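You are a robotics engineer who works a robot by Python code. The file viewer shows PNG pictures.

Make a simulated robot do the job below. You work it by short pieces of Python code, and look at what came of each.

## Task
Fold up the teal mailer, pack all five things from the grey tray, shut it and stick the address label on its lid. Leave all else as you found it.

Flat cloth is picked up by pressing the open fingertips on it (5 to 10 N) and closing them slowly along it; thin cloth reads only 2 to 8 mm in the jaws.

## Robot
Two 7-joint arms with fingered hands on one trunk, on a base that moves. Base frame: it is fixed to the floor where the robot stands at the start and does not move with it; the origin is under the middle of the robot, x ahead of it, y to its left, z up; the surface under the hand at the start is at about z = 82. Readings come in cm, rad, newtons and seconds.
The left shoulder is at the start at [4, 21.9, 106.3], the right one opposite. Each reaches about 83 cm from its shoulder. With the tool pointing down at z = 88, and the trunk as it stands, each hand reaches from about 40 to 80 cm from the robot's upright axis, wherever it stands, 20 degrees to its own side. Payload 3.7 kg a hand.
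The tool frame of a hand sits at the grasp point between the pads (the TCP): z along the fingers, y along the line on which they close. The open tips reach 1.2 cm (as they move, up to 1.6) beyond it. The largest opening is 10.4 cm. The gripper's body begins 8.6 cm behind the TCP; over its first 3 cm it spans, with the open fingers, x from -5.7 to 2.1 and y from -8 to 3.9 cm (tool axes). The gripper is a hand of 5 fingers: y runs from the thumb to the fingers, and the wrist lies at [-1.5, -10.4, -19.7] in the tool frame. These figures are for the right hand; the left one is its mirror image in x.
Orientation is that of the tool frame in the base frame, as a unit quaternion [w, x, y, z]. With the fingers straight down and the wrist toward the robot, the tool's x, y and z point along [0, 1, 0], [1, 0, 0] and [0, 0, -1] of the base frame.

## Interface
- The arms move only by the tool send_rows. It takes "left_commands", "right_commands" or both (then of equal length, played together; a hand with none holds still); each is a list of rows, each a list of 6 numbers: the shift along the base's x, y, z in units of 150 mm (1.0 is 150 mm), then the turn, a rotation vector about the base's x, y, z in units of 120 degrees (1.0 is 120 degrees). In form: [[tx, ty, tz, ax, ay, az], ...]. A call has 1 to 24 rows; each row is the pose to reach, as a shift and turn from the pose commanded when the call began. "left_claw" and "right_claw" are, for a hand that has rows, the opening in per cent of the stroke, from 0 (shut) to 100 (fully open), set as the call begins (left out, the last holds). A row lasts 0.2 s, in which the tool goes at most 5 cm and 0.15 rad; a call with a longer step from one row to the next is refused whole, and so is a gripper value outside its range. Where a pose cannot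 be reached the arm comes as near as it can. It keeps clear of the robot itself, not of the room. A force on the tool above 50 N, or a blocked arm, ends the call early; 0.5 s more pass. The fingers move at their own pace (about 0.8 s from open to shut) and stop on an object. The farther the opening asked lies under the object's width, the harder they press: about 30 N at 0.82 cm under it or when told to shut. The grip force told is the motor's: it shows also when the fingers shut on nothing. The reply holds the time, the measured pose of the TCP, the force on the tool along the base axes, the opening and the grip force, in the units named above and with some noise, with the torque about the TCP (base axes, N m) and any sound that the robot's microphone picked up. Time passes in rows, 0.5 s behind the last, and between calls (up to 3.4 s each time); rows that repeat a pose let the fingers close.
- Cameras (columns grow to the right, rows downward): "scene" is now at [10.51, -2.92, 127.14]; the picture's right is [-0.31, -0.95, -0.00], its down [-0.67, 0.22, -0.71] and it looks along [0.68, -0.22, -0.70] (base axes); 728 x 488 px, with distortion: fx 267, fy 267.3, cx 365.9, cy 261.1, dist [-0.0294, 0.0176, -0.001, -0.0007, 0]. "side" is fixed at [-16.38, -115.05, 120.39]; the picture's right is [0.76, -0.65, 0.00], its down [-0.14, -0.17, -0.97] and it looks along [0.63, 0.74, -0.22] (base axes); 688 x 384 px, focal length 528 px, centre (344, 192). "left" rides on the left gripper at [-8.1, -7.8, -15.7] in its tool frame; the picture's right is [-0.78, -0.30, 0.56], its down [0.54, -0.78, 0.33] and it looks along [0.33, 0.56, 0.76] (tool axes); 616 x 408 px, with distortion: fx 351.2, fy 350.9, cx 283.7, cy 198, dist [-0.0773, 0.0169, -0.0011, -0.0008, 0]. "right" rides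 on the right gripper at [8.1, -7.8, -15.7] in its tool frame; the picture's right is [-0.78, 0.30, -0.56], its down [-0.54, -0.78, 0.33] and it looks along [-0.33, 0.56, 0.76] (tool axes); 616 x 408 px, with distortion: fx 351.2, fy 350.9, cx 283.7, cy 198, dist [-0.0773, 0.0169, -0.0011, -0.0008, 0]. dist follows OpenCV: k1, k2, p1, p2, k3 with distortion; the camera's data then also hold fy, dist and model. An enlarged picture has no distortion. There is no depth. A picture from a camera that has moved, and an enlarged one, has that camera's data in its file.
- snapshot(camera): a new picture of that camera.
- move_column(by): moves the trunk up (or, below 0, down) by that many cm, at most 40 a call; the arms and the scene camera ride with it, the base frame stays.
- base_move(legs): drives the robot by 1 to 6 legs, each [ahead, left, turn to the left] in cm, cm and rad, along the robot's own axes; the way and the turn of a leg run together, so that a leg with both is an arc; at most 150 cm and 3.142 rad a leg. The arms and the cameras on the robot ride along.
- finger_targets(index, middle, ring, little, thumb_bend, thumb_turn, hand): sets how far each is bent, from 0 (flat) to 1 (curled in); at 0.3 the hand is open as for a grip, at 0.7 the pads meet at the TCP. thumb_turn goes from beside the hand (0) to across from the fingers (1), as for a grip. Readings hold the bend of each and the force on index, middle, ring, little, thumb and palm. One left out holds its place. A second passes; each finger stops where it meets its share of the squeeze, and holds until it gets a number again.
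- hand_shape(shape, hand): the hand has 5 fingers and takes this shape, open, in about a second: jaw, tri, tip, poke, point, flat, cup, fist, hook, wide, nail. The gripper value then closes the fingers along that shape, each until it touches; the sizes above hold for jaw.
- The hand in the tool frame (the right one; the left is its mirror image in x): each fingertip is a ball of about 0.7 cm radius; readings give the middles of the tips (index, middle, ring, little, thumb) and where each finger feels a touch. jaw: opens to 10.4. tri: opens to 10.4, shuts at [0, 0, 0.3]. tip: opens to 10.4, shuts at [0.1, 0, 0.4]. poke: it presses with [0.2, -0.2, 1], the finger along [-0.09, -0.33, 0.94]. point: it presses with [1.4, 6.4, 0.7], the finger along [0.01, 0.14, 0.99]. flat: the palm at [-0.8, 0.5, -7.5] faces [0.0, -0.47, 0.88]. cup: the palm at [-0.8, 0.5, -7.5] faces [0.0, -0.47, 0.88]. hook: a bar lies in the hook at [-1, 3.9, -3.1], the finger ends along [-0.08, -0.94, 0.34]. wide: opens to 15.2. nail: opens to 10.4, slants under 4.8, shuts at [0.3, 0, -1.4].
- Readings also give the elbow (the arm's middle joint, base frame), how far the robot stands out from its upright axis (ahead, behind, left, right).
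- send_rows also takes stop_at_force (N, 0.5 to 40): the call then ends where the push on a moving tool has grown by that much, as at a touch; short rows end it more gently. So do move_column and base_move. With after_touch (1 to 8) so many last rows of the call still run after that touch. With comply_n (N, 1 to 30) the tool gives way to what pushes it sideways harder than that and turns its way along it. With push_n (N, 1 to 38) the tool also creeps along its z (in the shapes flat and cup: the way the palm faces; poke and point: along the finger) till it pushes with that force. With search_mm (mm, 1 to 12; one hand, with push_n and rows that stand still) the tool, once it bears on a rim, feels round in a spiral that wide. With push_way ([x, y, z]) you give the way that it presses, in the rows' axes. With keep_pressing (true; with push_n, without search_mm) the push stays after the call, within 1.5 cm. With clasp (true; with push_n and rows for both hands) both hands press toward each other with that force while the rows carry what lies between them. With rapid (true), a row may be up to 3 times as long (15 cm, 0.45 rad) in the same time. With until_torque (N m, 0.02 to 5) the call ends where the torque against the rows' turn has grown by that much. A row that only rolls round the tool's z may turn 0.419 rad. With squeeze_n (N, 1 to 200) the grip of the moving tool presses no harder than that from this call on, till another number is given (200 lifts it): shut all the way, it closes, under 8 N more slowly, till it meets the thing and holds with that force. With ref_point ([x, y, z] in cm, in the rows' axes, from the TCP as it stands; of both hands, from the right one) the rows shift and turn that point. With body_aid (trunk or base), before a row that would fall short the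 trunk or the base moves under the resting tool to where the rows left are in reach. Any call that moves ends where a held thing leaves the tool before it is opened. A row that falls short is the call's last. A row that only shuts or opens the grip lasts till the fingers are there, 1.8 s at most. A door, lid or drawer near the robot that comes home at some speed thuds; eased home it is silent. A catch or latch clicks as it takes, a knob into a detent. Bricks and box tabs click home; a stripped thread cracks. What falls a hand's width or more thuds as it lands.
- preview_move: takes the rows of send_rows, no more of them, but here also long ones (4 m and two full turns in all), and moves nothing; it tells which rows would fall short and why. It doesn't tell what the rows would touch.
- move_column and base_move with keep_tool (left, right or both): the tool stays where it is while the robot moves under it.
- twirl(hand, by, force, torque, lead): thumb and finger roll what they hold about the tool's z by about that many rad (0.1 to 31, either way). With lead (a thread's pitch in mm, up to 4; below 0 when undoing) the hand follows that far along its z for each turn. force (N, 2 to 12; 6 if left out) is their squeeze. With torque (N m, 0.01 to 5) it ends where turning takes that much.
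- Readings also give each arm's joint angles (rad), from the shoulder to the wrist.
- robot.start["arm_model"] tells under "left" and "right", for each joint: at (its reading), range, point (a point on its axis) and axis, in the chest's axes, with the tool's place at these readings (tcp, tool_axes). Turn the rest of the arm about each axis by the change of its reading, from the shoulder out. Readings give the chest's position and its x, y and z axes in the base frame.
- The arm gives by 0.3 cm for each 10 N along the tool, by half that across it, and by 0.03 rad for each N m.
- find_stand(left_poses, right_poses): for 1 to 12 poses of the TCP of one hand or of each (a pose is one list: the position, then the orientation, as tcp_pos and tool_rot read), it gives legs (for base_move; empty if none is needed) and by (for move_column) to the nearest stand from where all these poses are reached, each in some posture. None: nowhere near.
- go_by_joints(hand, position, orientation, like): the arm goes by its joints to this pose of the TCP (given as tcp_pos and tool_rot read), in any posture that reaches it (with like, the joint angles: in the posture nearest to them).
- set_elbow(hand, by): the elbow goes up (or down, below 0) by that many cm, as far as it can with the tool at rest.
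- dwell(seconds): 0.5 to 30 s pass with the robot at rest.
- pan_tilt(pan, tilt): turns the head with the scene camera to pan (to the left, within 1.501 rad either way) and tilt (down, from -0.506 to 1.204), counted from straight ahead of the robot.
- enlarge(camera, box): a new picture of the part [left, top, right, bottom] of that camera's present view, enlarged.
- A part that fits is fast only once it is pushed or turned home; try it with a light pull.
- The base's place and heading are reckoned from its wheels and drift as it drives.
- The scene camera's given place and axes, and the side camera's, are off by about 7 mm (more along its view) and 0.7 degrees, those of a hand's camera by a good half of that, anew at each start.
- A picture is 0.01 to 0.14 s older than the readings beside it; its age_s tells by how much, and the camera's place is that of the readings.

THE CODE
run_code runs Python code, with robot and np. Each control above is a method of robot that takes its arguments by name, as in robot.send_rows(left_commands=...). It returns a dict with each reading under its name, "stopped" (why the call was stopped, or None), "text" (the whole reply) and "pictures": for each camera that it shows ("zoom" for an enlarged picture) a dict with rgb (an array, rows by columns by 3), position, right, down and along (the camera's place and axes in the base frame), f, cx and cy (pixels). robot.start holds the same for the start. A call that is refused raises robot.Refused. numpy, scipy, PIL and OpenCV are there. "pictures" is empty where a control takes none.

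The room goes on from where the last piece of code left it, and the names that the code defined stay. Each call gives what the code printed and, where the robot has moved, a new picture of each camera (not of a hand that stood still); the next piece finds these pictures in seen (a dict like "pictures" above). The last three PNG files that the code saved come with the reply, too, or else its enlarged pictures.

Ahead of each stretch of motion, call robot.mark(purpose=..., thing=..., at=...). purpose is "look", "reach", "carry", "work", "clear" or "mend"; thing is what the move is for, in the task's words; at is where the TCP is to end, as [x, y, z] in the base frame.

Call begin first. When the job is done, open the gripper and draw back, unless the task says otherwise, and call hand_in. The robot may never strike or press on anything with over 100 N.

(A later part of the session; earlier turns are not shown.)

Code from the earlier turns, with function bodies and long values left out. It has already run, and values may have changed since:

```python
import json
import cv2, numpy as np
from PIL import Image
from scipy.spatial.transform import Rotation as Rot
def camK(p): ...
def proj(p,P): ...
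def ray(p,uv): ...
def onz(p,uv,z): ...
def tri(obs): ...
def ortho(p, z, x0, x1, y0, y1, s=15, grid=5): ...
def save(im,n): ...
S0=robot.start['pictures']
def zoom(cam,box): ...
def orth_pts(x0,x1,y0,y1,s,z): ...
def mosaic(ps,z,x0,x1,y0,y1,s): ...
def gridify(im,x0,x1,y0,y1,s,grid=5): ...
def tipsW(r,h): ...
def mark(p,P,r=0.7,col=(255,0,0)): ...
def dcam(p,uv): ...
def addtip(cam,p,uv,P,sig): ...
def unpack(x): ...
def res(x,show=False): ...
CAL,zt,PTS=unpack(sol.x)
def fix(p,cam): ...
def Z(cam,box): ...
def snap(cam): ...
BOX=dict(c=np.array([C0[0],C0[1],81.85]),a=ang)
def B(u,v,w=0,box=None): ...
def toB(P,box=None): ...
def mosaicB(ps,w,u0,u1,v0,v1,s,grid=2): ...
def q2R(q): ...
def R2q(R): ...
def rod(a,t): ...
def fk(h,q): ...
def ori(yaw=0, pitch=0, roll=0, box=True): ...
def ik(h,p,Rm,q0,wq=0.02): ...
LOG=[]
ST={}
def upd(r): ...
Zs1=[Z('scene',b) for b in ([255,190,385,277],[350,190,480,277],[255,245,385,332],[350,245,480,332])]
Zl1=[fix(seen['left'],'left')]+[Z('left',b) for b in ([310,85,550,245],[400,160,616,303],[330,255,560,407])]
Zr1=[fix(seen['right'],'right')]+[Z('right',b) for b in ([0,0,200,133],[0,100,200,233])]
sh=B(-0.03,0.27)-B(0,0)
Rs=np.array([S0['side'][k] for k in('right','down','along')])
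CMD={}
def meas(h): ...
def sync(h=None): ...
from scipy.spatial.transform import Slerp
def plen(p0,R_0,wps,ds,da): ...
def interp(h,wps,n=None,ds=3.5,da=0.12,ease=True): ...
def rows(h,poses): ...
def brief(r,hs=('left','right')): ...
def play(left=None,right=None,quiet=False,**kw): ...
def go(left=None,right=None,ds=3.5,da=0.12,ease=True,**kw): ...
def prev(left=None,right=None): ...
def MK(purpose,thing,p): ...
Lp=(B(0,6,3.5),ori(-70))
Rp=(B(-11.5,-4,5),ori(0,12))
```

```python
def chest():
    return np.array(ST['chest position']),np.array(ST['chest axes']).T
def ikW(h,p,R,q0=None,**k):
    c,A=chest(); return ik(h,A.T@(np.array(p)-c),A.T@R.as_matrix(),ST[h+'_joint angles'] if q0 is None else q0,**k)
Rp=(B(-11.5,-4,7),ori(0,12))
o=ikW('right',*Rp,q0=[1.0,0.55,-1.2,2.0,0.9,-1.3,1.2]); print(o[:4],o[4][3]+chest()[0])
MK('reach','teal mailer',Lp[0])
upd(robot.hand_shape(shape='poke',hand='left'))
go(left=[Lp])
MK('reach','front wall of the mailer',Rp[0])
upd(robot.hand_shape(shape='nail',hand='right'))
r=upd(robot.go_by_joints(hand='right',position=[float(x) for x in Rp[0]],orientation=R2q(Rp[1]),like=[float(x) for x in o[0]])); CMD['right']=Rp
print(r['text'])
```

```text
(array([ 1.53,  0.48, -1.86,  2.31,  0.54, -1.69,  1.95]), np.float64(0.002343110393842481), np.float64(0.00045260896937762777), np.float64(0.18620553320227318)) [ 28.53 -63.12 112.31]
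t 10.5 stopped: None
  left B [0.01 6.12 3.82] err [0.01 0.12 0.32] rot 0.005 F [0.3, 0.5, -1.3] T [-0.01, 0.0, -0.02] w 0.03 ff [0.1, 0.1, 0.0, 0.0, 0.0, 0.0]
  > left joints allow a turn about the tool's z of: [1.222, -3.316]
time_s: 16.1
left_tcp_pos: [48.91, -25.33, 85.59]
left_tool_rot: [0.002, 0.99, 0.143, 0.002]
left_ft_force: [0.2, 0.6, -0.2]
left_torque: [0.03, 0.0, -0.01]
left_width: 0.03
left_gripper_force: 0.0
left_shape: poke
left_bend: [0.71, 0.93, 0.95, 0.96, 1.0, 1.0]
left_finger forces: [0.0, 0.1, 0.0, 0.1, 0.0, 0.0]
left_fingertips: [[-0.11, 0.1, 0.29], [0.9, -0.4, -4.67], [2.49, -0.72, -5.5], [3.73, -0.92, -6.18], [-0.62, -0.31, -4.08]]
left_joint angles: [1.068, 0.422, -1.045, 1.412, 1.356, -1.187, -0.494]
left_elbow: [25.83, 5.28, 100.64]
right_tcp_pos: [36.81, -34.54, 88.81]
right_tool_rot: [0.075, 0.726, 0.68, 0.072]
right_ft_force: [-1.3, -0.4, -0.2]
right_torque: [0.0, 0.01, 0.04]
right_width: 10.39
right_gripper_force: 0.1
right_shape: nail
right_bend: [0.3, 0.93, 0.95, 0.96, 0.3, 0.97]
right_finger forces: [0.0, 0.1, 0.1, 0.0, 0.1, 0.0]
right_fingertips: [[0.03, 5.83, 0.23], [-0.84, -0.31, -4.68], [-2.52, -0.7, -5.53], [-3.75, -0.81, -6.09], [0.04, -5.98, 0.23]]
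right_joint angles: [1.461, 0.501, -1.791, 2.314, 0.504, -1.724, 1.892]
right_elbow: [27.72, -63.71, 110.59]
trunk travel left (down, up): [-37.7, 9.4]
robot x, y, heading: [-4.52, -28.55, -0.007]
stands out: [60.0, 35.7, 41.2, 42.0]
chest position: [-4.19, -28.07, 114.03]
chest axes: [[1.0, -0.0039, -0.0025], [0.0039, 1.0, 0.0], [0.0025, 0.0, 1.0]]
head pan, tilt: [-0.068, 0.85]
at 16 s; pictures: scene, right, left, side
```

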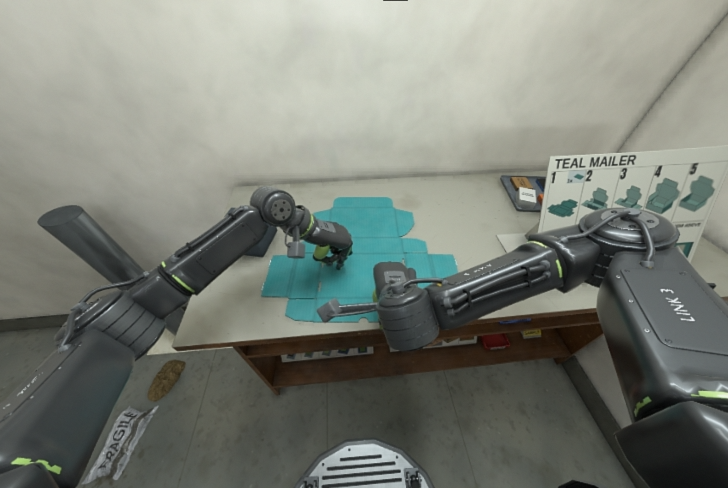

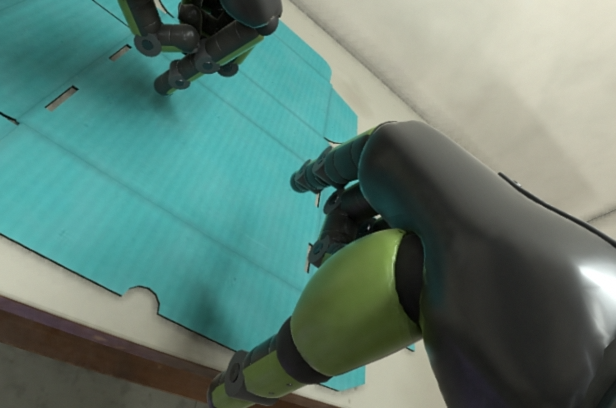

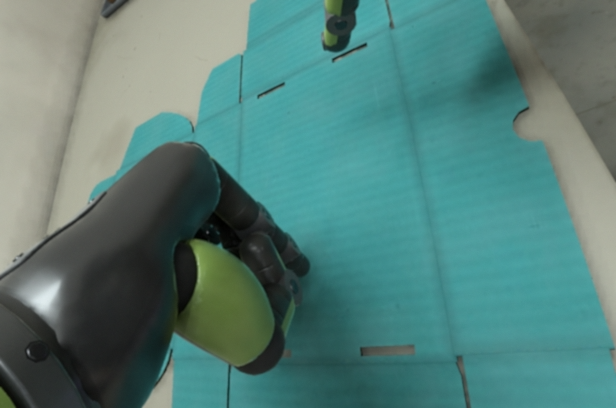

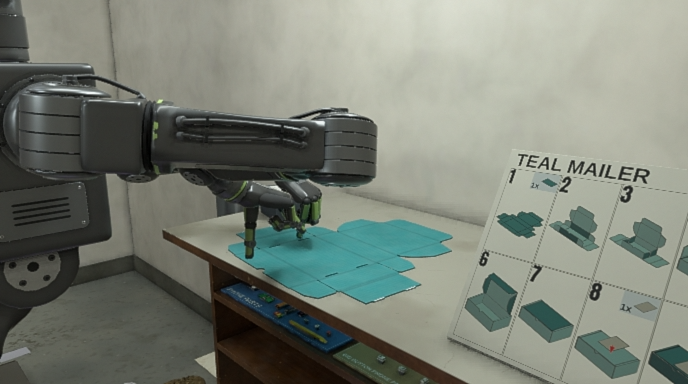

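```python
MK('work','hold the mailer down',B(0,6,1.2))
r=go(left=[(B(0,6,0.6),ori(-70))],ds=0.6,stop_at_force=10)
print(toB(tipsW(ST,'left')[0]))
MK('reach','front wall of the mailer',B(-11.5,-4,3))
r=go(right=[(B(-11.5,-4,3),ori(0,12))],ds=1.2,right_claw=40)
print(ST['right_fingertips'],ST['right_bend'],toB(tipsW(ST,'right')))
print(ST['left_ft_force'],toB(tipsW(ST,'left')[0]))
def around(cam,P,rad):
    p=fix(robot.snapshot(camera=cam)['pictures'][cam],cam); uv=proj(p,P)[0]; h,w=p['rgb'].shape[:2]
    a=max(rad*p['f']/np.linalg.norm(np.array(P)-p['position']),h/12); b=a*w/h
    x0=int(np.clip(uv[0]-b,0,max(0,w-2*b))); y0=int(np.clip(uv[1]-a,0,max(0,h-2*a)))
    return Z(cam,[x0,y0,min(w,x0+2*b),min(h,y0+2*a)])
za=around('side',B(-11,-4,4),6); save(mark(za,tipsW(ST,'right')[[0,4]]),'a.png')
zb=around('right',tipsW(ST,'right')[[0,4]].mean(0),5); save(mark(zb,tipsW(ST,'right')[[0,4]]),'b.png')
```

```text
t 18.2 stopped: stopped in row 6 (left hand): the force on the tool changed by as much as was asked; the commanded pose now lies on the row's line, as far along as the tool got
  left B [0.02 6.27 1.37] err [0.02 0.27 0.77] rot 0.012 F [1.2, -0.6, 0.7] T [0.0, -0.01, 0.01] w 0.03 ff [0.6, 0.0, 0.1, 0.0, 0.1, 0.0]
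  > left_touch: [[-0.59, 0.25, 0.98], -, -, -, -]
  > left joints allow a turn about the tool's z of: [1.222, -2.094]
  > stopped in row 6 (left hand): the force on the tool changed by as much as was asked; the commanded pose now lies on the row's line, as far along as the tool got
[-0.19  6.3   1.13]
t 19.5 stopped: None
  right B [-11.43  -4.04   3.07] err [ 0.07 -0.04  0.07] rot 0.007 F [0.5, -0.6, 0.5] T [0.0, -0.01, 0.02] w 4.06 ff [0.0, 0.1, 0.0, 0.1, 0.1, 0.0]
  > left_touch: [[-0.54, 0.29, 1.06], -, -, -, -]
  > right joints allow a turn about the tool's z of: [1.047, -1.396]
[[0.15, 2.63, -1.42], [-0.84, -0.31, -4.68], [-2.46, -0.79, -5.58], [-3.58, -0.7, -6.23], [0.11, -2.94, -1.46]] [0.66, 0.93, 0.95, 0.96, 0.41, 1.0] [[ -9.15  -3.89   5.  ]
 [-12.7   -4.91   7.58]
 [-13.34  -6.54   8.35]
 [-13.39  -7.66   9.  ]
 [-14.61  -3.95   3.89]]
[-0.6, 1.1, 2.4] [-0.35  6.25  1.16]
at 20 s; pictures: scene, right, left, side, a.png, b.png
```

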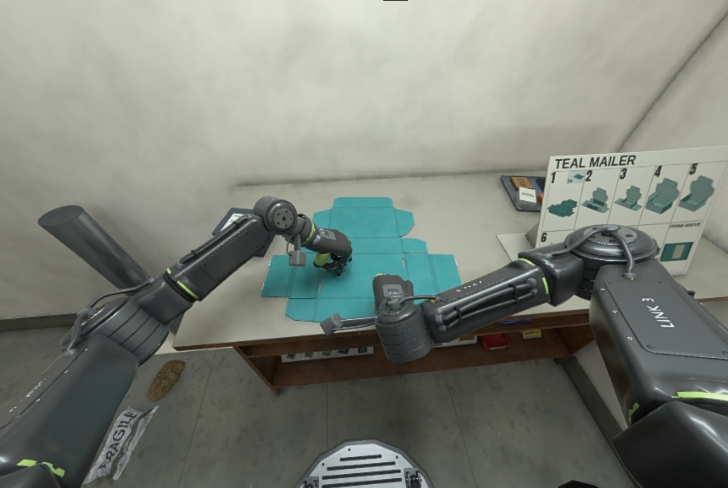

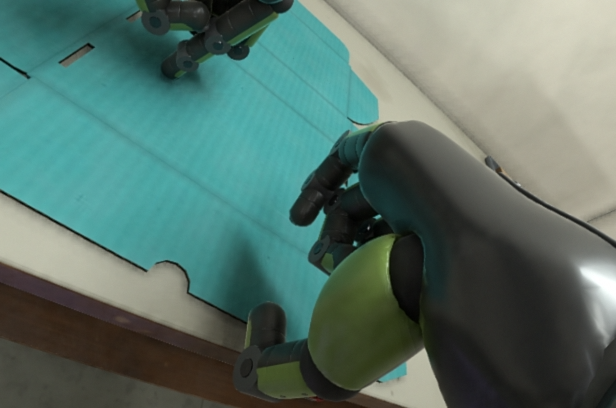

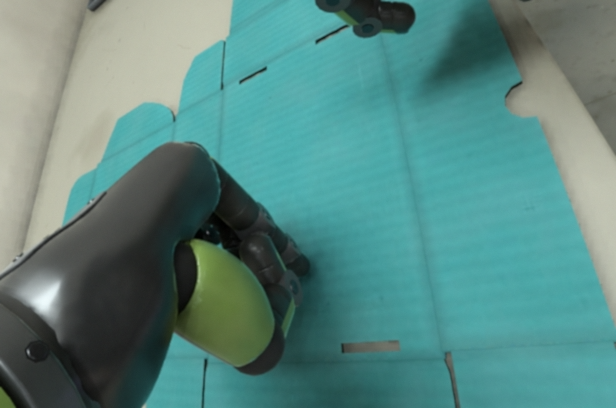

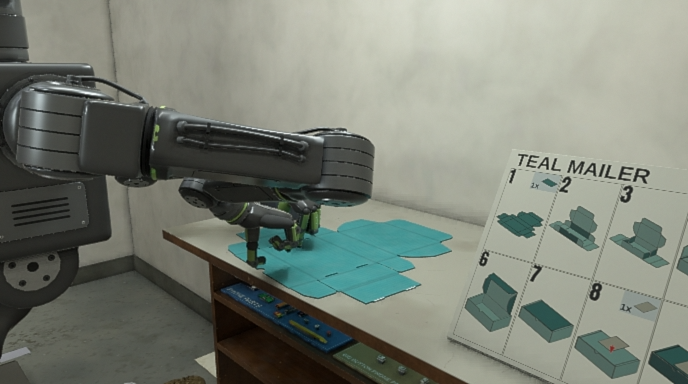

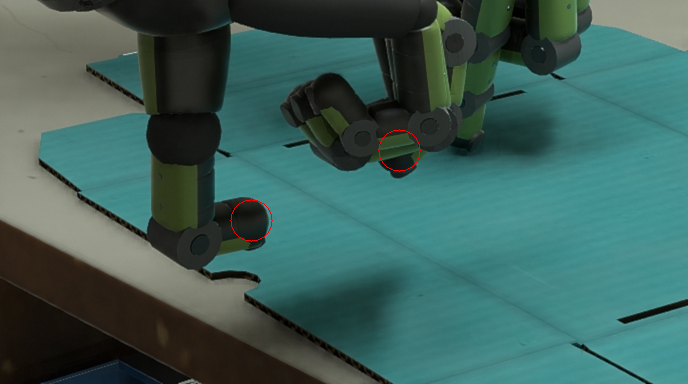

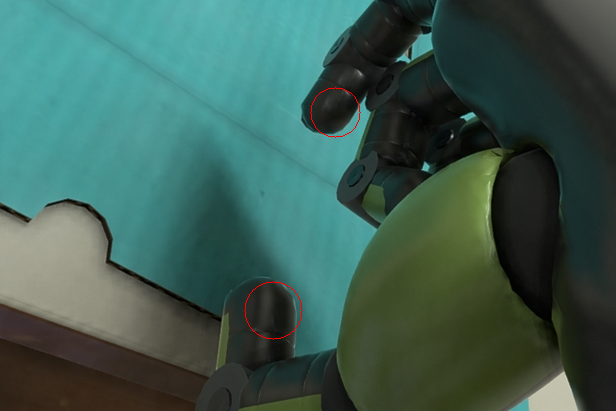

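```python
T=tipsW(ST,'right')
za=around('side',T[4]+[-1,0,0],2.5); zl=around('left',T[4]+[-1,0,0],2.5); zb=around('right',T[4]+[-1,0,0],3)
save(mark(za,T[[0,4]]),'a.png');save(mark(zl,T[[0,4]]),'b.png');save(mark(zb,T[[0,4]]),'c.png')
```

```text
at 20 s; pictures: a.png, b.png, c.png
```

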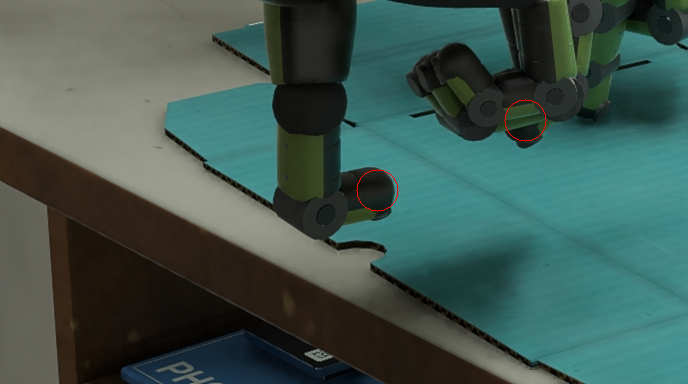

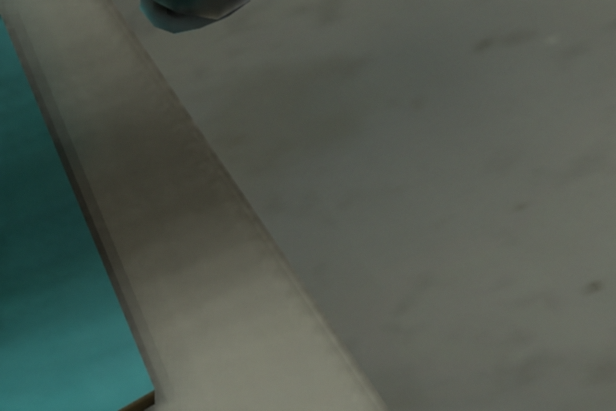

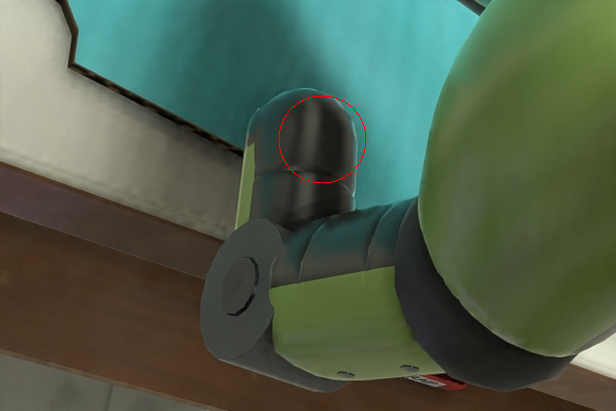

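```python
def onplane(p,uv,P0,n):
    c,v=ray(p,uv); n=np.array(n,float); return c+v*(((np.array(P0)-c)@n)/(v@n))[:,None]
def toT(h,P): p,R=meas(h); return R.inv().apply(np.array(P)-p)
p,R=meas('right'); ex=R.apply([1,0,0])
print('joint side',toT('right',onplane(za,(325,215),p+ex*(0.11-0.9),ex)),'ball',toT('right',onplane(za,(375,191),p+ex*0.11,ex)),'nail',toT('right',onplane(za,(390,215),p+ex*(0.11-0.3),ex)))
print('joint hand',toT('right',onplane(zb,(240,285),p+ex*(0.11+0.9),ex)),'ball',toT('right',onplane(zb,(302,140),p+ex*0.11,ex)))
print('index joints side',toT('right',onplane(za,[(485,108),(560,97)],p+ex*(0.11-0.7),ex)))
zl=around('left',T[0],2.5); save(mark(zl,T[[0]]),'a.png')
save(cv2.resize(za['rgb'][130:270,250:450],None,fx=4,fy=4,interpolation=cv2.INTER_CUBIC),'b.png')
```

```text
joint side [[-0.79 -5.22 -1.96]] ball [[ 0.11 -3.03 -1.49]] nail [[-0.19 -2.87 -0.65]]
joint hand [[ 1.01 -5.3  -2.21]] ball [[ 0.11 -2.91 -0.89]]
index joints side [[-0.59  0.98 -2.83]
 [-0.59  3.67 -2.03]]
at 20 s; pictures: a.png, b.png
```

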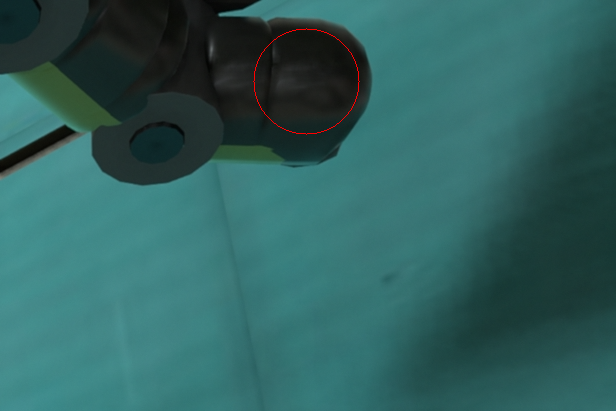

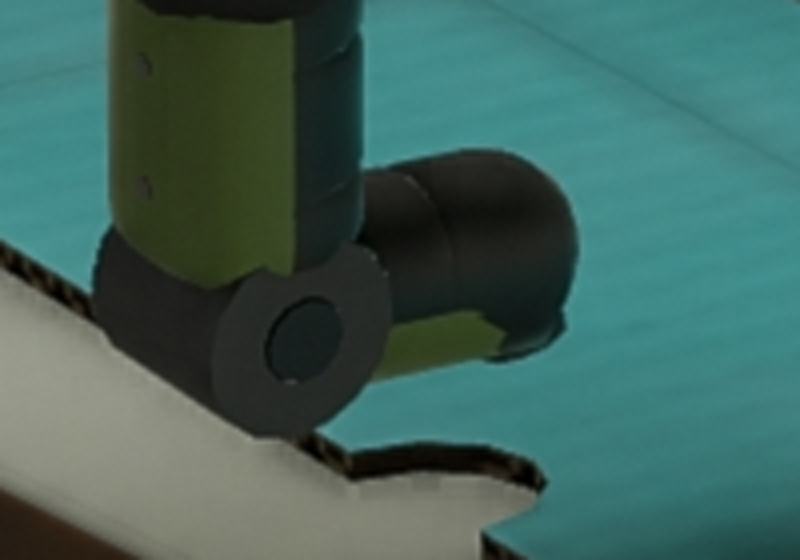

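```python
def at(pt,P,R): return (np.array(P,float)-R.apply(pt),R)
TH=np.array([0.11,-2.94,-1.46])
MK('work','hold the mailer down',B(0,6,1.0))
r=play(left=[CMD['left']]*3,push_n=12,push_way=[0,0,-1],keep_pressing=True)
Rf=ori(0,5)
MK('reach','front wall of the mailer',at(TH,B(-14.7,-3.2,0.9),Rf)[0])
go(right=[at(TH,B(-14.7,-3.2,1.7),Rf)],ds=1.0,da=0.06,quiet=True)
r=go(right=[at(TH,B(-14.7,-3.2,0.4),Rf)],ds=0.25,ease=False,stop_at_force=2.5)
print(toB(tipsW(ST,'right')[[0,4]]),ST['left_ft_force'])
za=around('side',tipsW(ST,'right')[4],2.5); save(za['rgb'],'a.png')
zb=around('right',tipsW(ST,'right')[4],3); save(zb['rgb'],'b.png')
```

```text
t 20.6 stopped: None
  left B [0.04 6.18 1.46] err [ 0.03 -0.09  0.09] rot 0.010 F [-0.7, -1.2, 11.7] T [-0.06, 0.09, -0.01] w 0.03 ff [11.2, 0.0, 0.0, 0.0, 0.1, 0.1]
  > left_mean force: [-0.42, 0.42, 9.05]
  > left_still pressing with: 12
  > left_touch: [[-0.48, 0.28, 0.91], -, -, -, -]
  > right_mean force: [0.05, 0.2, -0.2]
  > left joints allow a turn about the tool's z of: [1.222, -3.316]
t 23.5 stopped: stopped in row 6 (right hand): the force on the tool changed by as much as was asked; the commanded pose now lies on the row's line, as far along as the tool got
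  right B [-11.8   -3.22  -0.31] err [-0.16  0.09  0.49] rot 0.003 F [-0.6, 0.1, 0.7] T [-0.01, -0.03, 0.01] w 4.17 ff [0.1, 0.0, 0.0, 0.1, 0.0, 0.1]
  > left_still pressing with: 12
  > left_touch: [[-0.44, 0.35, 1.1], -, -, -, -]
  > right joints allow a turn about the tool's z of: [1.222, -1.396]
  > stopped in row 6 (right hand): the force on the tool changed by as much as was asked; the commanded pose now lies on the row's line, as far along as the tool got
[[ -9.08  -3.06   1.33]
 [-14.86  -3.14   0.89]] [-2.5, 3.3, 13.3]
at 24 s; pictures: scene, right, side, a.png, b.png
```

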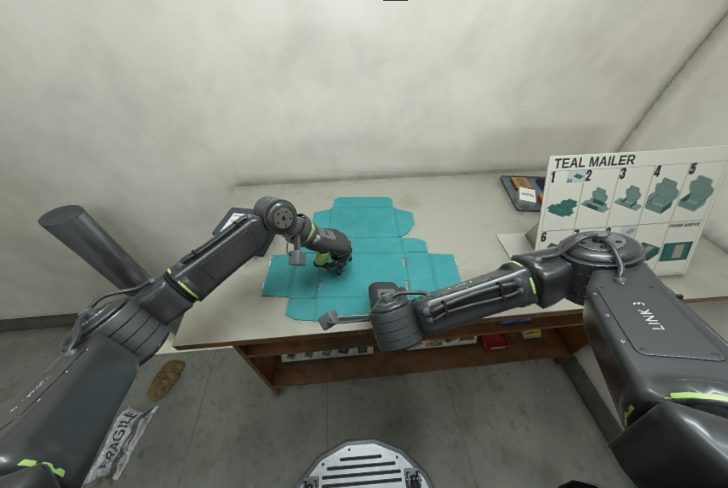

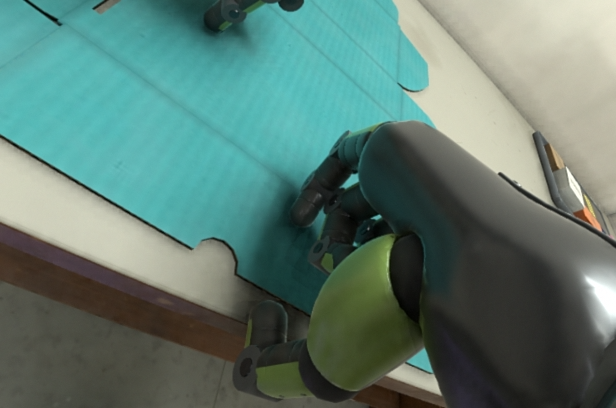

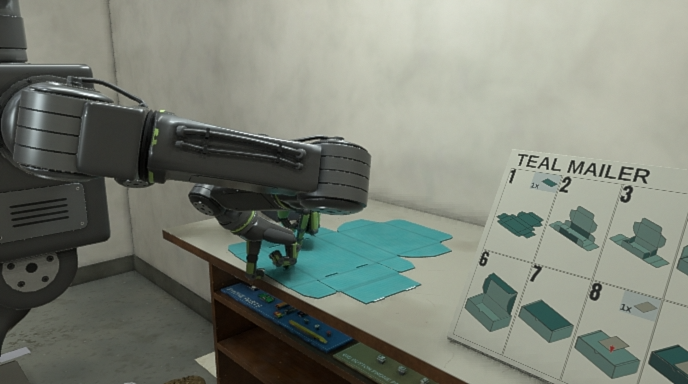

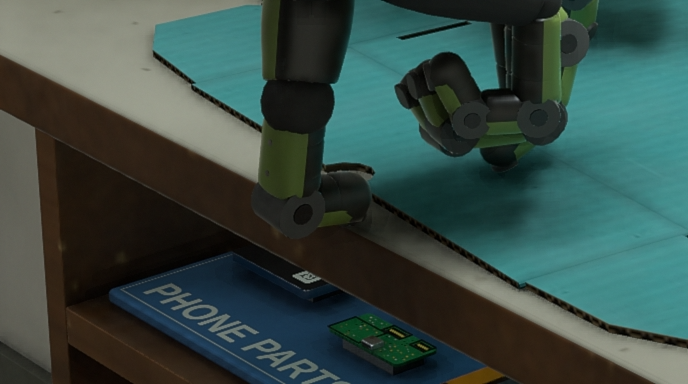

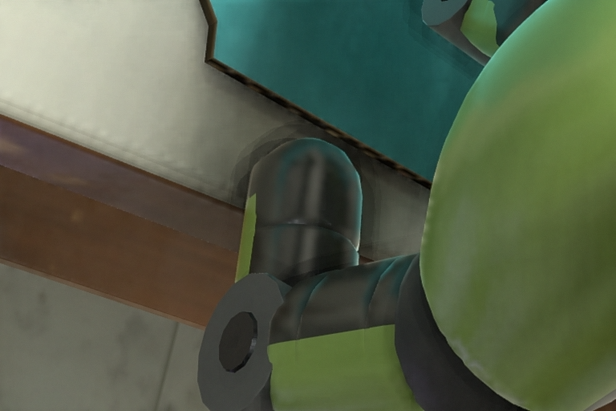

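```python
def dB(u,v,w): return B(u,v,w)-B(0,0,0)
def rel(h,u=0,v=0,w=0,R=None): return (CMD[h][0]+dB(u,v,w),R or CMD[h][1])
MK('work','front wall of the mailer',rel('right',1.3)[0])
r=play(right=[rel('right',d) for d in (0,0.15,0.35,0.55,0.75,0.95,1.15,1.3)],push_n=3,push_way=[0,0,-1])
print(toB(tipsW(ST,'right')[[0,4]]),ST['left_ft_force'],ST['right_fingertips'])
za=around('side',tipsW(ST,'right')[4],2.5); save(za['rgb'],'a.png')
zb=around('right',tipsW(ST,'right')[4],3); save(zb['rgb'],'b.png')
```

```text
t 25.4 stopped: None
  right B [-10.66  -3.26  -0.31] err [-0.15 -0.04  0.  ] rot 0.005 F [-5.6, -0.3, 5.9] T [0.03, 0.12, 0.01] w 4.12 ff [0.1, 0.0, 0.1, 0.0, 8.2, 0.0]
  > left_still pressing with: 12
  > left_touch: [[-0.33, 0.85, 1.07], -, -, -, -]
  > right_touch: [-, -, -, -, [-0.2, -2.77, -0.73]]
  > right joints allow a turn about the tool's z of: [1.396, -1.396]
[[ -7.92  -3.09   1.31]
 [-13.71  -3.19   0.9 ]] [-0.4, 2.5, 12.4] [[0.16, 2.86, -1.39], [-0.84, -0.31, -4.68], [-2.46, -0.79, -5.58], [-3.58, -0.7, -6.23], [0.08, -2.94, -1.46]]
at 25 s; pictures: scene, right, side, a.png, b.png
```

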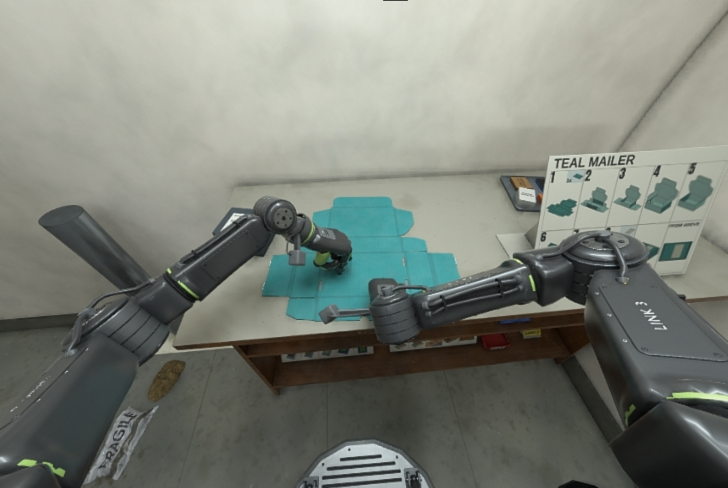

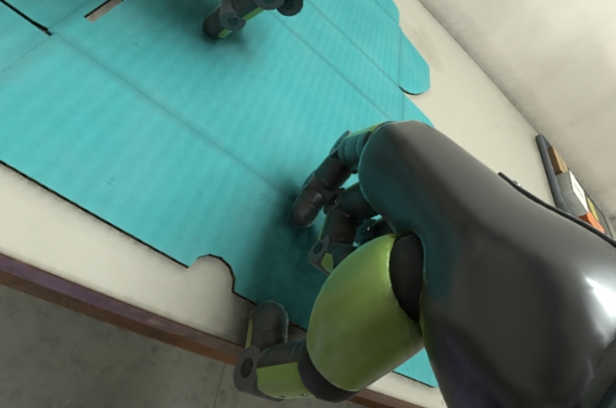

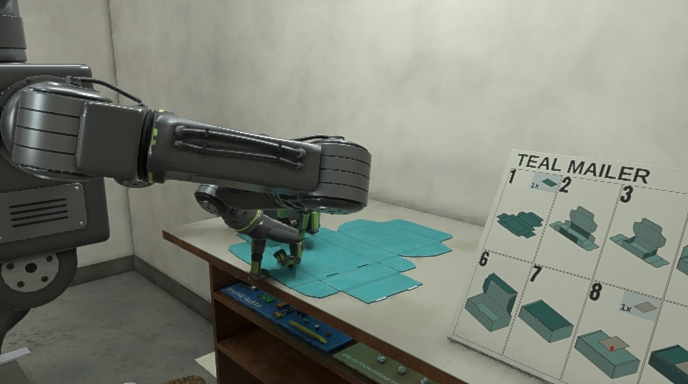

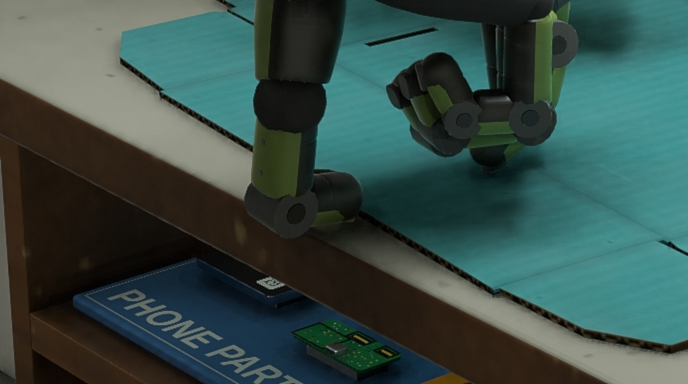

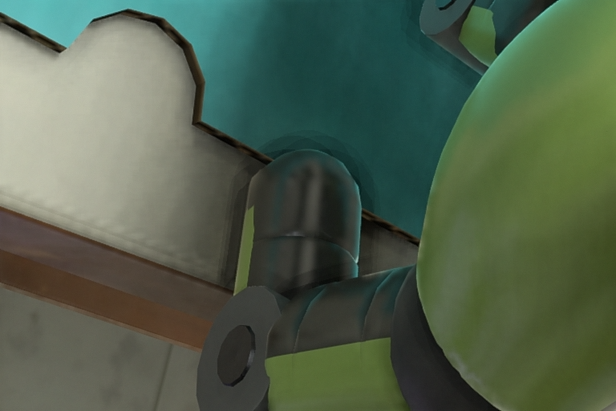

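```python
def arcd(r,a): a=np.radians(a); return r*(1-np.cos(a)),r*np.sin(a)
ps=[rel('right',arcd(6.3,a)[0]+0.05,0,arcd(6.3,a)[1]) for a in (2,5,9,13,17,20)]
MK('work','front wall of the mailer',ps[-1][0])
r=play(right=ps)
print(toB(tipsW(ST,'right')[[0,4]]),ST['left_ft_force'],ST['right_fingertips'])
za=around('side',tipsW(ST,'right')[4],2.5); save(za['rgb'],'a.png')
zb=around('right',tipsW(ST,'right')[4],3); save(zb['rgb'],'b.png')
```

```text
t 27.1 stopped: None
  right B [-9.88 -3.2   1.72] err [ 0.35  0.06 -0.12] rot 0.006 F [-0.2, 0.0, 0.3] T [0.01, 0.02, 0.02] w 4.11 ff [0.1, 0.0, 0.0, 0.0, 0.0, 0.0]
  > left_still pressing with: 12
  > left_touch: [[-0.42, 0.77, 1.07], -, -, -, -]
  > right joints allow a turn about the tool's z of: [1.396, -1.222]
[[ -7.16  -3.04   3.36]
 [-12.72  -3.06   3.  ]] [0.7, 1.3, 12.1] [[0.16, 2.86, -1.39], [-0.84, -0.31, -4.68], [-2.46, -0.79, -5.58], [-3.58, -0.7, -6.23], [0.14, -2.71, -1.53]]
at 27 s; pictures: scene, right, side, a.png, b.png
```

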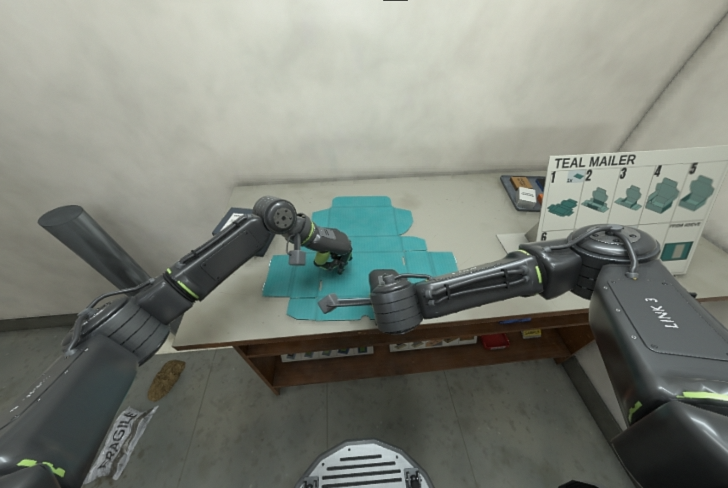

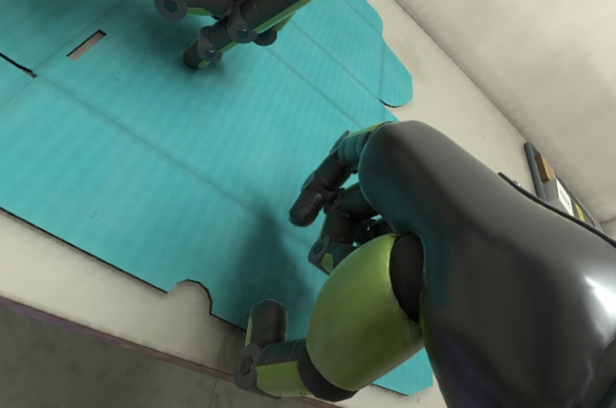

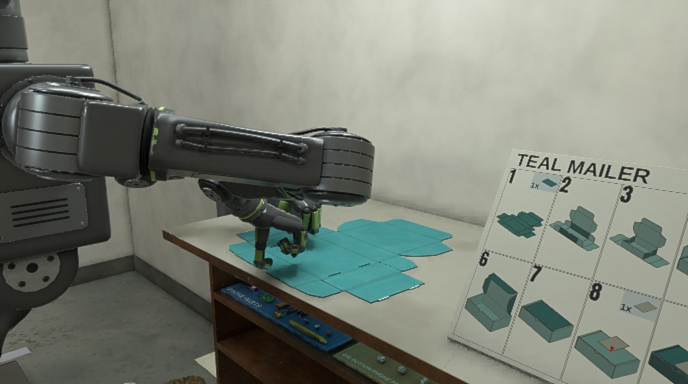

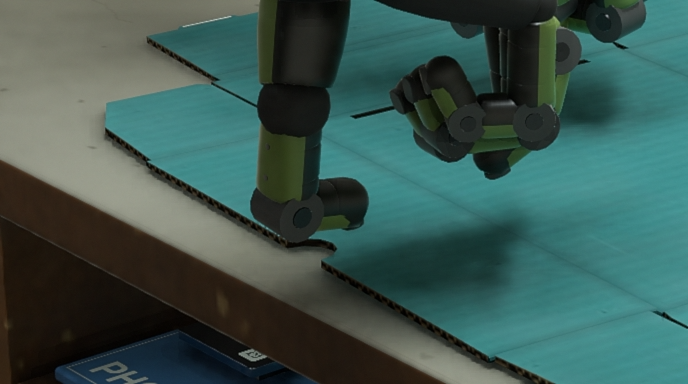

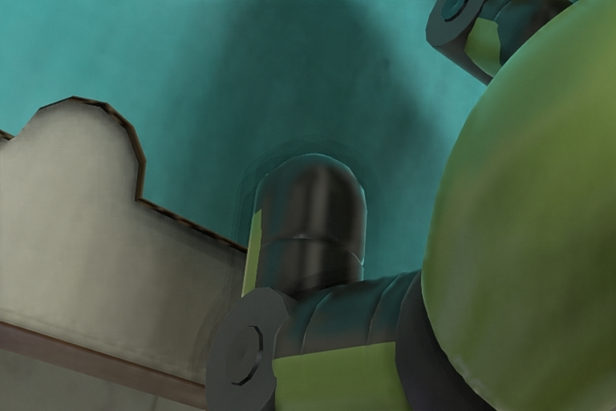

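```python
# panels in flat box coordinates (u,v); parent, hinge point, hinge axis (positive = folds up/inward)
def mir(P): return [(u,-v) for u,v in P]
ear=[(7.45,11.05),(7.45,17.5),(7.75,17.78),(11.7,17.78),(13.03,15.3),(13.3,11.05)]
dust=[(13.7,10.2),(13.9,11.2),(14.6,12.4),(16.5,14.0),(19.5,15.62),(24.97,15.62),(26.8,10.2)]
PAN={'base':(None,None,None,[(-7.15,-11.3),(-7.15,11.3),(7.15,11.3),(7.15,-11.3)]),
'front':('base',(-7.15,0),(0,1),[(-7.15,-11.08),(-13.44,-11.08),(-13.44,-1.1),(-12.7,-0.8),(-12.4,0),(-12.7,0.8),(-13.44,1.1),(-13.44,11.08),(-7.15,11.08)]),
'back':('base',(7.15,0),(0,-1),[(7.15,-11.08),(13.5,-11.08),(13.5,11.08),(7.15,11.08)]),
'lid':('back',(13.5,0),(0,-1),[(13.5,-10.25),(27.45,-10.25),(27.45,10.25),(13.5,10.25)]),
'tuck':('lid',(27.45,0),(0,-1),[(27.45,-9.75),(31,-9.75),(32.5,-9.1),(33.2,-7.6),(33.2,7.6),(32.5,9.1),(31,9.75),(27.45,9.75)])}
for s,n in((1,'L'),(-1,'R')):
    f=(lambda P:P) if s==1 else mir
    PAN['ef'+n]=('front',(0,s*11.05),(s,0),f([(-u,v) for u,v in ear]))
    PAN['eb'+n]=('back',(0,s*11.05),(s,0),f(ear))
    PAN['d'+n]=('lid',(0,s*10.2),(s,0),f(dust))
    PAN['o'+n]=('base',(0,s*11.3),(s,0),f([(-7.28,11.3),(-7.28,17.7),(7.28,17.7),(7.28,11.3)]))
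    PAN['s'+n]=('o'+n,(0,s*17.7),(s,0),f([(-6.9,17.7),(-6.9,18.35),(6.9,18.35),(6.9,17.7)]))
    PAN['i'+n]=('s'+n,(0,s*18.35),(s,0),f([(-6.9,18.35),(-6.58,24.45),(-5.2,24.45),(-5,24.75),(-2.6,24.75),(-2.4,24.45),(2.4,24.45),(2.6,24.75),(5,24.75),(5.2,24.45),(6.58,24.45),(6.9,18.35)]))
ANG={k:0. for k in PAN}
HZ=0.15
def panT(n,A):
    par,hp,ax,_=PAN[n]
    if par is None: return np.eye(3),np.zeros(3)
    Rp_,tp=panT(par,A); a=np.array([ax[0],ax[1],0.]); h=np.array([hp[0],hp[1],HZ]); Ri=rod(a,np.radians(A.get(n,0)))
    return Rp_@Ri,Rp_@(h-Ri@h)+tp
def BW(P,box=None):
    b=box or BOX; P=np.atleast_2d(P); ca,sa=np.cos(b['a']),np.sin(b['a'])
    return b['c']+np.c_[ca*P[:,0]-sa*P[:,1],sa*P[:,0]+ca*P[:,1],P[:,2]]
def ptB(n,u,v,w=0.3,A=None):
    Rm,t=panT(n,ANG if A is None else A); return Rm@np.array([u,v,w])+t
def polyB(n,A=None,w=0.3):
    Rm,t=panT(n,ANG if A is None else A); P=np.array([[u,v,w] for u,v in PAN[n][3]]); return P@Rm.T+t
def overlay(p,A=None,box=None,only=None,w=0.3,col=(255,60,0)):
    im=p['rgb'].copy()
    for n in (only or PAN):
        P=BW(polyB(n,A,w),box); P=np.vstack([np.linspace(P[i],P[(i+1)%len(P)],5) for i in range(len(P))])
        if ((P-p['position'])@p['along']).min()<2: continue
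        cv2.polylines(im,[np.round(proj(p,P)*8).astype(np.int32)],True,col,1,cv2.LINE_AA,3)
    return im
def teal(rgb):
    x=cv2.GaussianBlur(rgb,(3,3),0).astype(float); return (np.minimum(x[...,1],x[...,2])-x[...,0])/(x.sum(-1)/3+8)
def fitbox(ps,free=(),A=None,pose=True,show=None):
    # silhouette fit: teal pixels must lie in the model, bright table pixels outside it
    A=dict(ANG if A is None else A); data=[]
    for p in ps:
        t=teal(p['rgb']); g=p['rgb'].astype(float); 
        T=t>0.22; table=(t<0.03)&(g.mean(-1)>0.62*np.percentile(g.mean(-1),80))&(np.abs(g[...,1]-g[...,2])<45)
        data.append((p,T,table))
    def mk(x):
        b=dict(c=BOX['c']+np.r_[x[0],x[1],0]*pose,a=BOX['a']+np.radians(x[2])*pose); a=dict(A)
        for k,v in zip(free,x[3:]): a[k]=A[k]+v*4
        return b,a
    def cost(x):
        b,a=mk(x); c=0
        for p,T,table in data:
            m=np.zeros(T.shape,np.uint8)
            for n in PAN:
                P=BW(polyB(n,a,0.25),b)
                if ((P-p['position'])@p['along']).min()<2: continue
                cv2.fillPoly(m,[np.round(proj(p,P)*16).astype(np.int32)],255,cv2.LINE_AA,4)
            c+=(255-m[T]).sum(dtype=float)/255+m[table].sum(dtype=float)/255
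        return c
    from scipy.optimize import minimize
    n=3+len(free); s=minimize(cost,np.zeros(n),method='Nelder-Mead',options=dict(initial_simplex=np.vstack([np.zeros(n),np.eye(n)*0.8]),xatol=0.01,fatol=1,maxfev=150*n))
    b,a=mk(s.x); print('shift',toB(b['c']),'yaw %.2f'%np.degrees(b['a']),{k:round(a[k],1) for k in free},'cost',int(cost(np.zeros(n))),int(s.fun))
    return b,a
zs=Z('scene',[245,180,475,334]); zd=Z('side',[215,180,475,325]); 
b,a=fitbox([zs]); b2,_=fitbox([zd]); b3,_=fitbox([snap('right'),snap('left')])
save(overlay(zs,box=b),'a.png'); save(overlay(zd,box=b),'b.png'); save(overlay(snap('right'),box=b),'c.png')
```

```text
shift [ 0.49 -0.04  0.  ] yaw -2.61 {} cost 5203 2009
shift [ 0.44 -0.04  0.  ] yaw -2.59 {} cost 13882 11908
shift [ 0.48 -0.13  0.  ] yaw -2.39 {} cost 9326 3253
at 27 s; pictures: a.png, b.png, c.png
```

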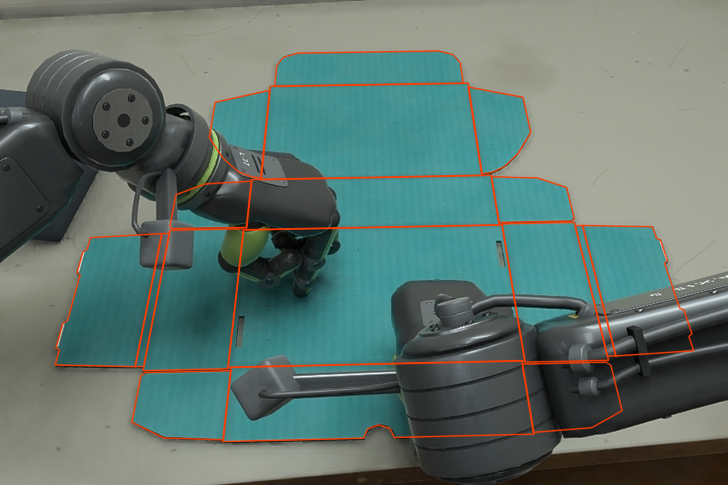

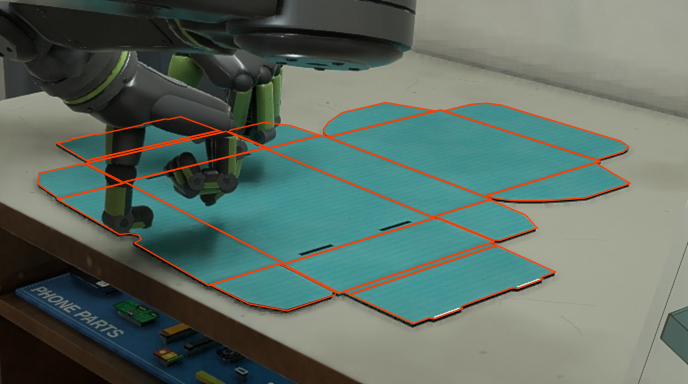

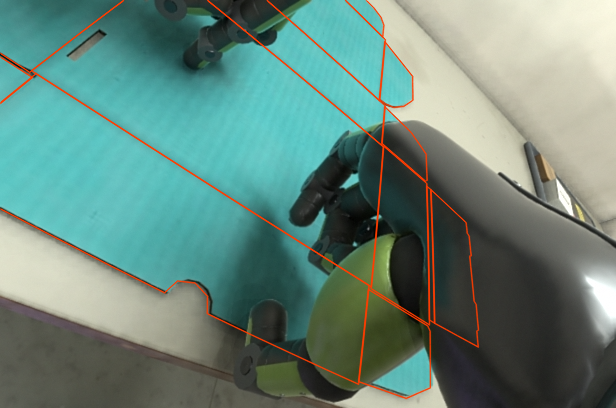

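```python
import os,glob
print(sorted(os.listdir('.'))[-60:])
for L in LOG[-8:]: print(L['time_s'],toB(np.array(L['left_tcp_pos'])),L['left_fingertips'][0],L['left_ft_force'],L['left_tool_rot'])
```

```text
['.link', '.mark', '.new', '.shown', 'a.png', 'b.png', 'c.png', 'now.json', 'pics', 'printed.txt', 'right.png', 'scene.png', 'side.png']
16.1 [0.06 6.1  3.74] [-0.11, 0.1, 0.29] [0.2, 0.6, -0.2] [0.002, 0.99, 0.143, 0.002]
18.2 [0.02 6.27 1.37] [-0.18, -0.1, 0.24] [1.2, -0.6, 0.7] [0.004, 0.99, 0.144, 0.003]
19.5 [-0.11  6.31  1.48] [-0.25, -0.03, 0.32] [-0.6, 1.1, 2.4] [-0.001, 0.99, 0.14, -0.001]
20.6 [0.04 6.18 1.46] [-0.32, -0.09, 0.3] [-0.7, -1.2, 11.7] [0.003, 0.99, 0.14, 0.0]
21.9 [-0.    6.21  1.45] [-0.18, -0.02, 0.33] [-1.6, 2.8, 12.0] [0.003, 0.99, 0.139, 0.0]
23.5 [-0.16  6.32  1.52] [-0.16, -0.02, 0.23] [-2.5, 3.3, 13.3] [0.002, 0.99, 0.139, 0.0]
25.4 [-0.02  6.21  1.5 ] [-0.26, 0.3, 0.39] [-0.4, 2.5, 12.4] [0.003, 0.99, 0.14, 0.001]
27.1 [0.17 6.24 1.57] [-0.2, 0.43, 0.38] [0.7, 1.3, 12.1] [0.004, 0.99, 0.14, 0.002]
at 27 s; pictures: none, as the robot has not moved
```

```python
fs=sorted(os.listdir('pics')); print(len(fs)); print([f for f in fs if 'zoom' not in f][-50:])
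print(open('now.json').read()[:1500])
```

```text
234
['071_side.json', '071_side.png', '073_left.json', '073_left.png', '075_right.json', '075_right.png', '077_left.json', '077_left.png', '082_side.json', '082_side.png', '084_right.json', '084_right.png', '086_left.json', '086_left.png', '086_right.json', '086_right.png', '086_scene.json', '086_scene.png', '086_side.json', '086_side.png', '088_side.json', '088_side.png', '090_right.json', '090_right.png', '092_left.json', '092_left.png', '092_right.json', '092_right.png', '092_scene.json', '092_scene.png', '092_side.json', '092_side.png', '094_side.json', '094_side.png', '096_right.json', '096_right.png', '098_left.json', '098_left.png', '098_right.json', '098_right.png', '098_scene.json', '098_scene.png', '098_side.json', '098_side.png', '101_right.json', '101_right.png', '102_left.json', '102_left.png', '103_right.json', '103_right.png']
{"scene": "pics/098_scene", "right": "pics/098_right", "left": "pics/098_left", "side": "pics/098_side"}
at 27 s; pictures: none, as the robot has not moved
```

```python
def load(n):
    d=json.load(open('pics/'+n+'.json')); d={k:(np.array(v) if isinstance(v,list) else v) for k,v in d.items()}; d['rgb']=np.array(Image.open('pics/'+n+'.png').convert('RGB')); return d
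print([f for f in fs if f.endswith('right.png')])
for n in ['071_right','086_right','092_right','098_right']:
    try: print(n); fitbox([fix(load(n),'right')])
    except Exception as e: print(e)
print(json.load(open('pics/092_right.json')))
```

```text
['000_right.png', '001_right.png', '044_right.png', '055_right.png', '058_right.png', '063_right.png', '068_right.png', '070_right.png', '075_right.png', '084_right.png', '086_right.png', '090_right.png', '092_right.png', '096_right.png', '098_right.png', '101_right.png', '103_right.png']
071_right
[Errno 2] No such file or directory: 'pics/071_right.json'
086_right
shift [0.06 0.11 0.  ] yaw -3.32 {} cost 1246 1010
092_right
shift [0.24 0.02 0.  ] yaw -2.94 {} cost 2471 1113
098_right
shift [ 0.55 -0.07  0.  ] yaw -2.14 {} cost 3906 591
{'position': [28.93, -25.12, 96.67], 'right': [0.2013, -0.7901, 0.579], 'down': [-0.7777, -0.4883, -0.396], 'along': [0.5955, -0.3706, -0.7127], 'f': 351.2, 'cx': 283.7, 'cy': 198.0, 'fy': 350.9, 'dist': [-0.0773, 0.0169, -0.0011, -0.0008, 0], 'model': 'radial', 'age_s': 0.14}
at 27 s; pictures: none, as the robot has not moved
```

```python
BOX.update(c=b['c'],a=np.radians(-2.55))
MK('carry','teal mailer to the table edge',CMD['left'][0]+[-12.8,0,0])
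r=upd(robot.base_move(legs=[[-12.8,0,0]])); sync(); brief(r); print(ST['robot x, y, heading'],ST['left_fingertips'][0])
BOX['c']=BOX['c']+[-12.3,0,0]
zs=Z('scene',[245,180,475,334]); zd=Z('side',[150,180,475,361])
b,a=fitbox([zs]); b2,_=fitbox([zd]); b3,_=fitbox([snap('right'),snap('left')])
save(overlay(zs,box=b),'a.png'); save(overlay(zd,box=b2),'b.png')
```

```text
t 28.9 stopped: None
  left B [-12.97   5.52   1.54] err [0. 0. 0.] rot 0.000 F [-2.0, -1.2, 10.9] T [-0.09, 0.07, 0.04] w 0.03 ff [11.3, 0.1, 0.0, 0.0, 0.0, 0.0]
  right B [-23.19  -3.52   1.78] err [0. 0. 0.] rot 0.000 F [-0.1, -0.5, -0.3] T [0.0, 0.0, -0.01] w 4.11 ff [0.1, 0.1, 0.0, 0.0, 0.1, 0.0]
  > left_touch: [[-0.47, 0.59, 1.07], -, -, -, -]
[-17.38, -27.89, -0.011] [-0.24, 0.18, 0.36]
shift [11.97  0.67  0.  ] yaw -2.65 {} cost 45863 1665
shift [11.75  0.67  0.  ] yaw -2.74 {} cost 28896 10601
shift [11.97  0.64  0.  ] yaw -2.40 {} cost 51876 5890
at 29 s; pictures: scene, right, left, side, a.png, b.png
```

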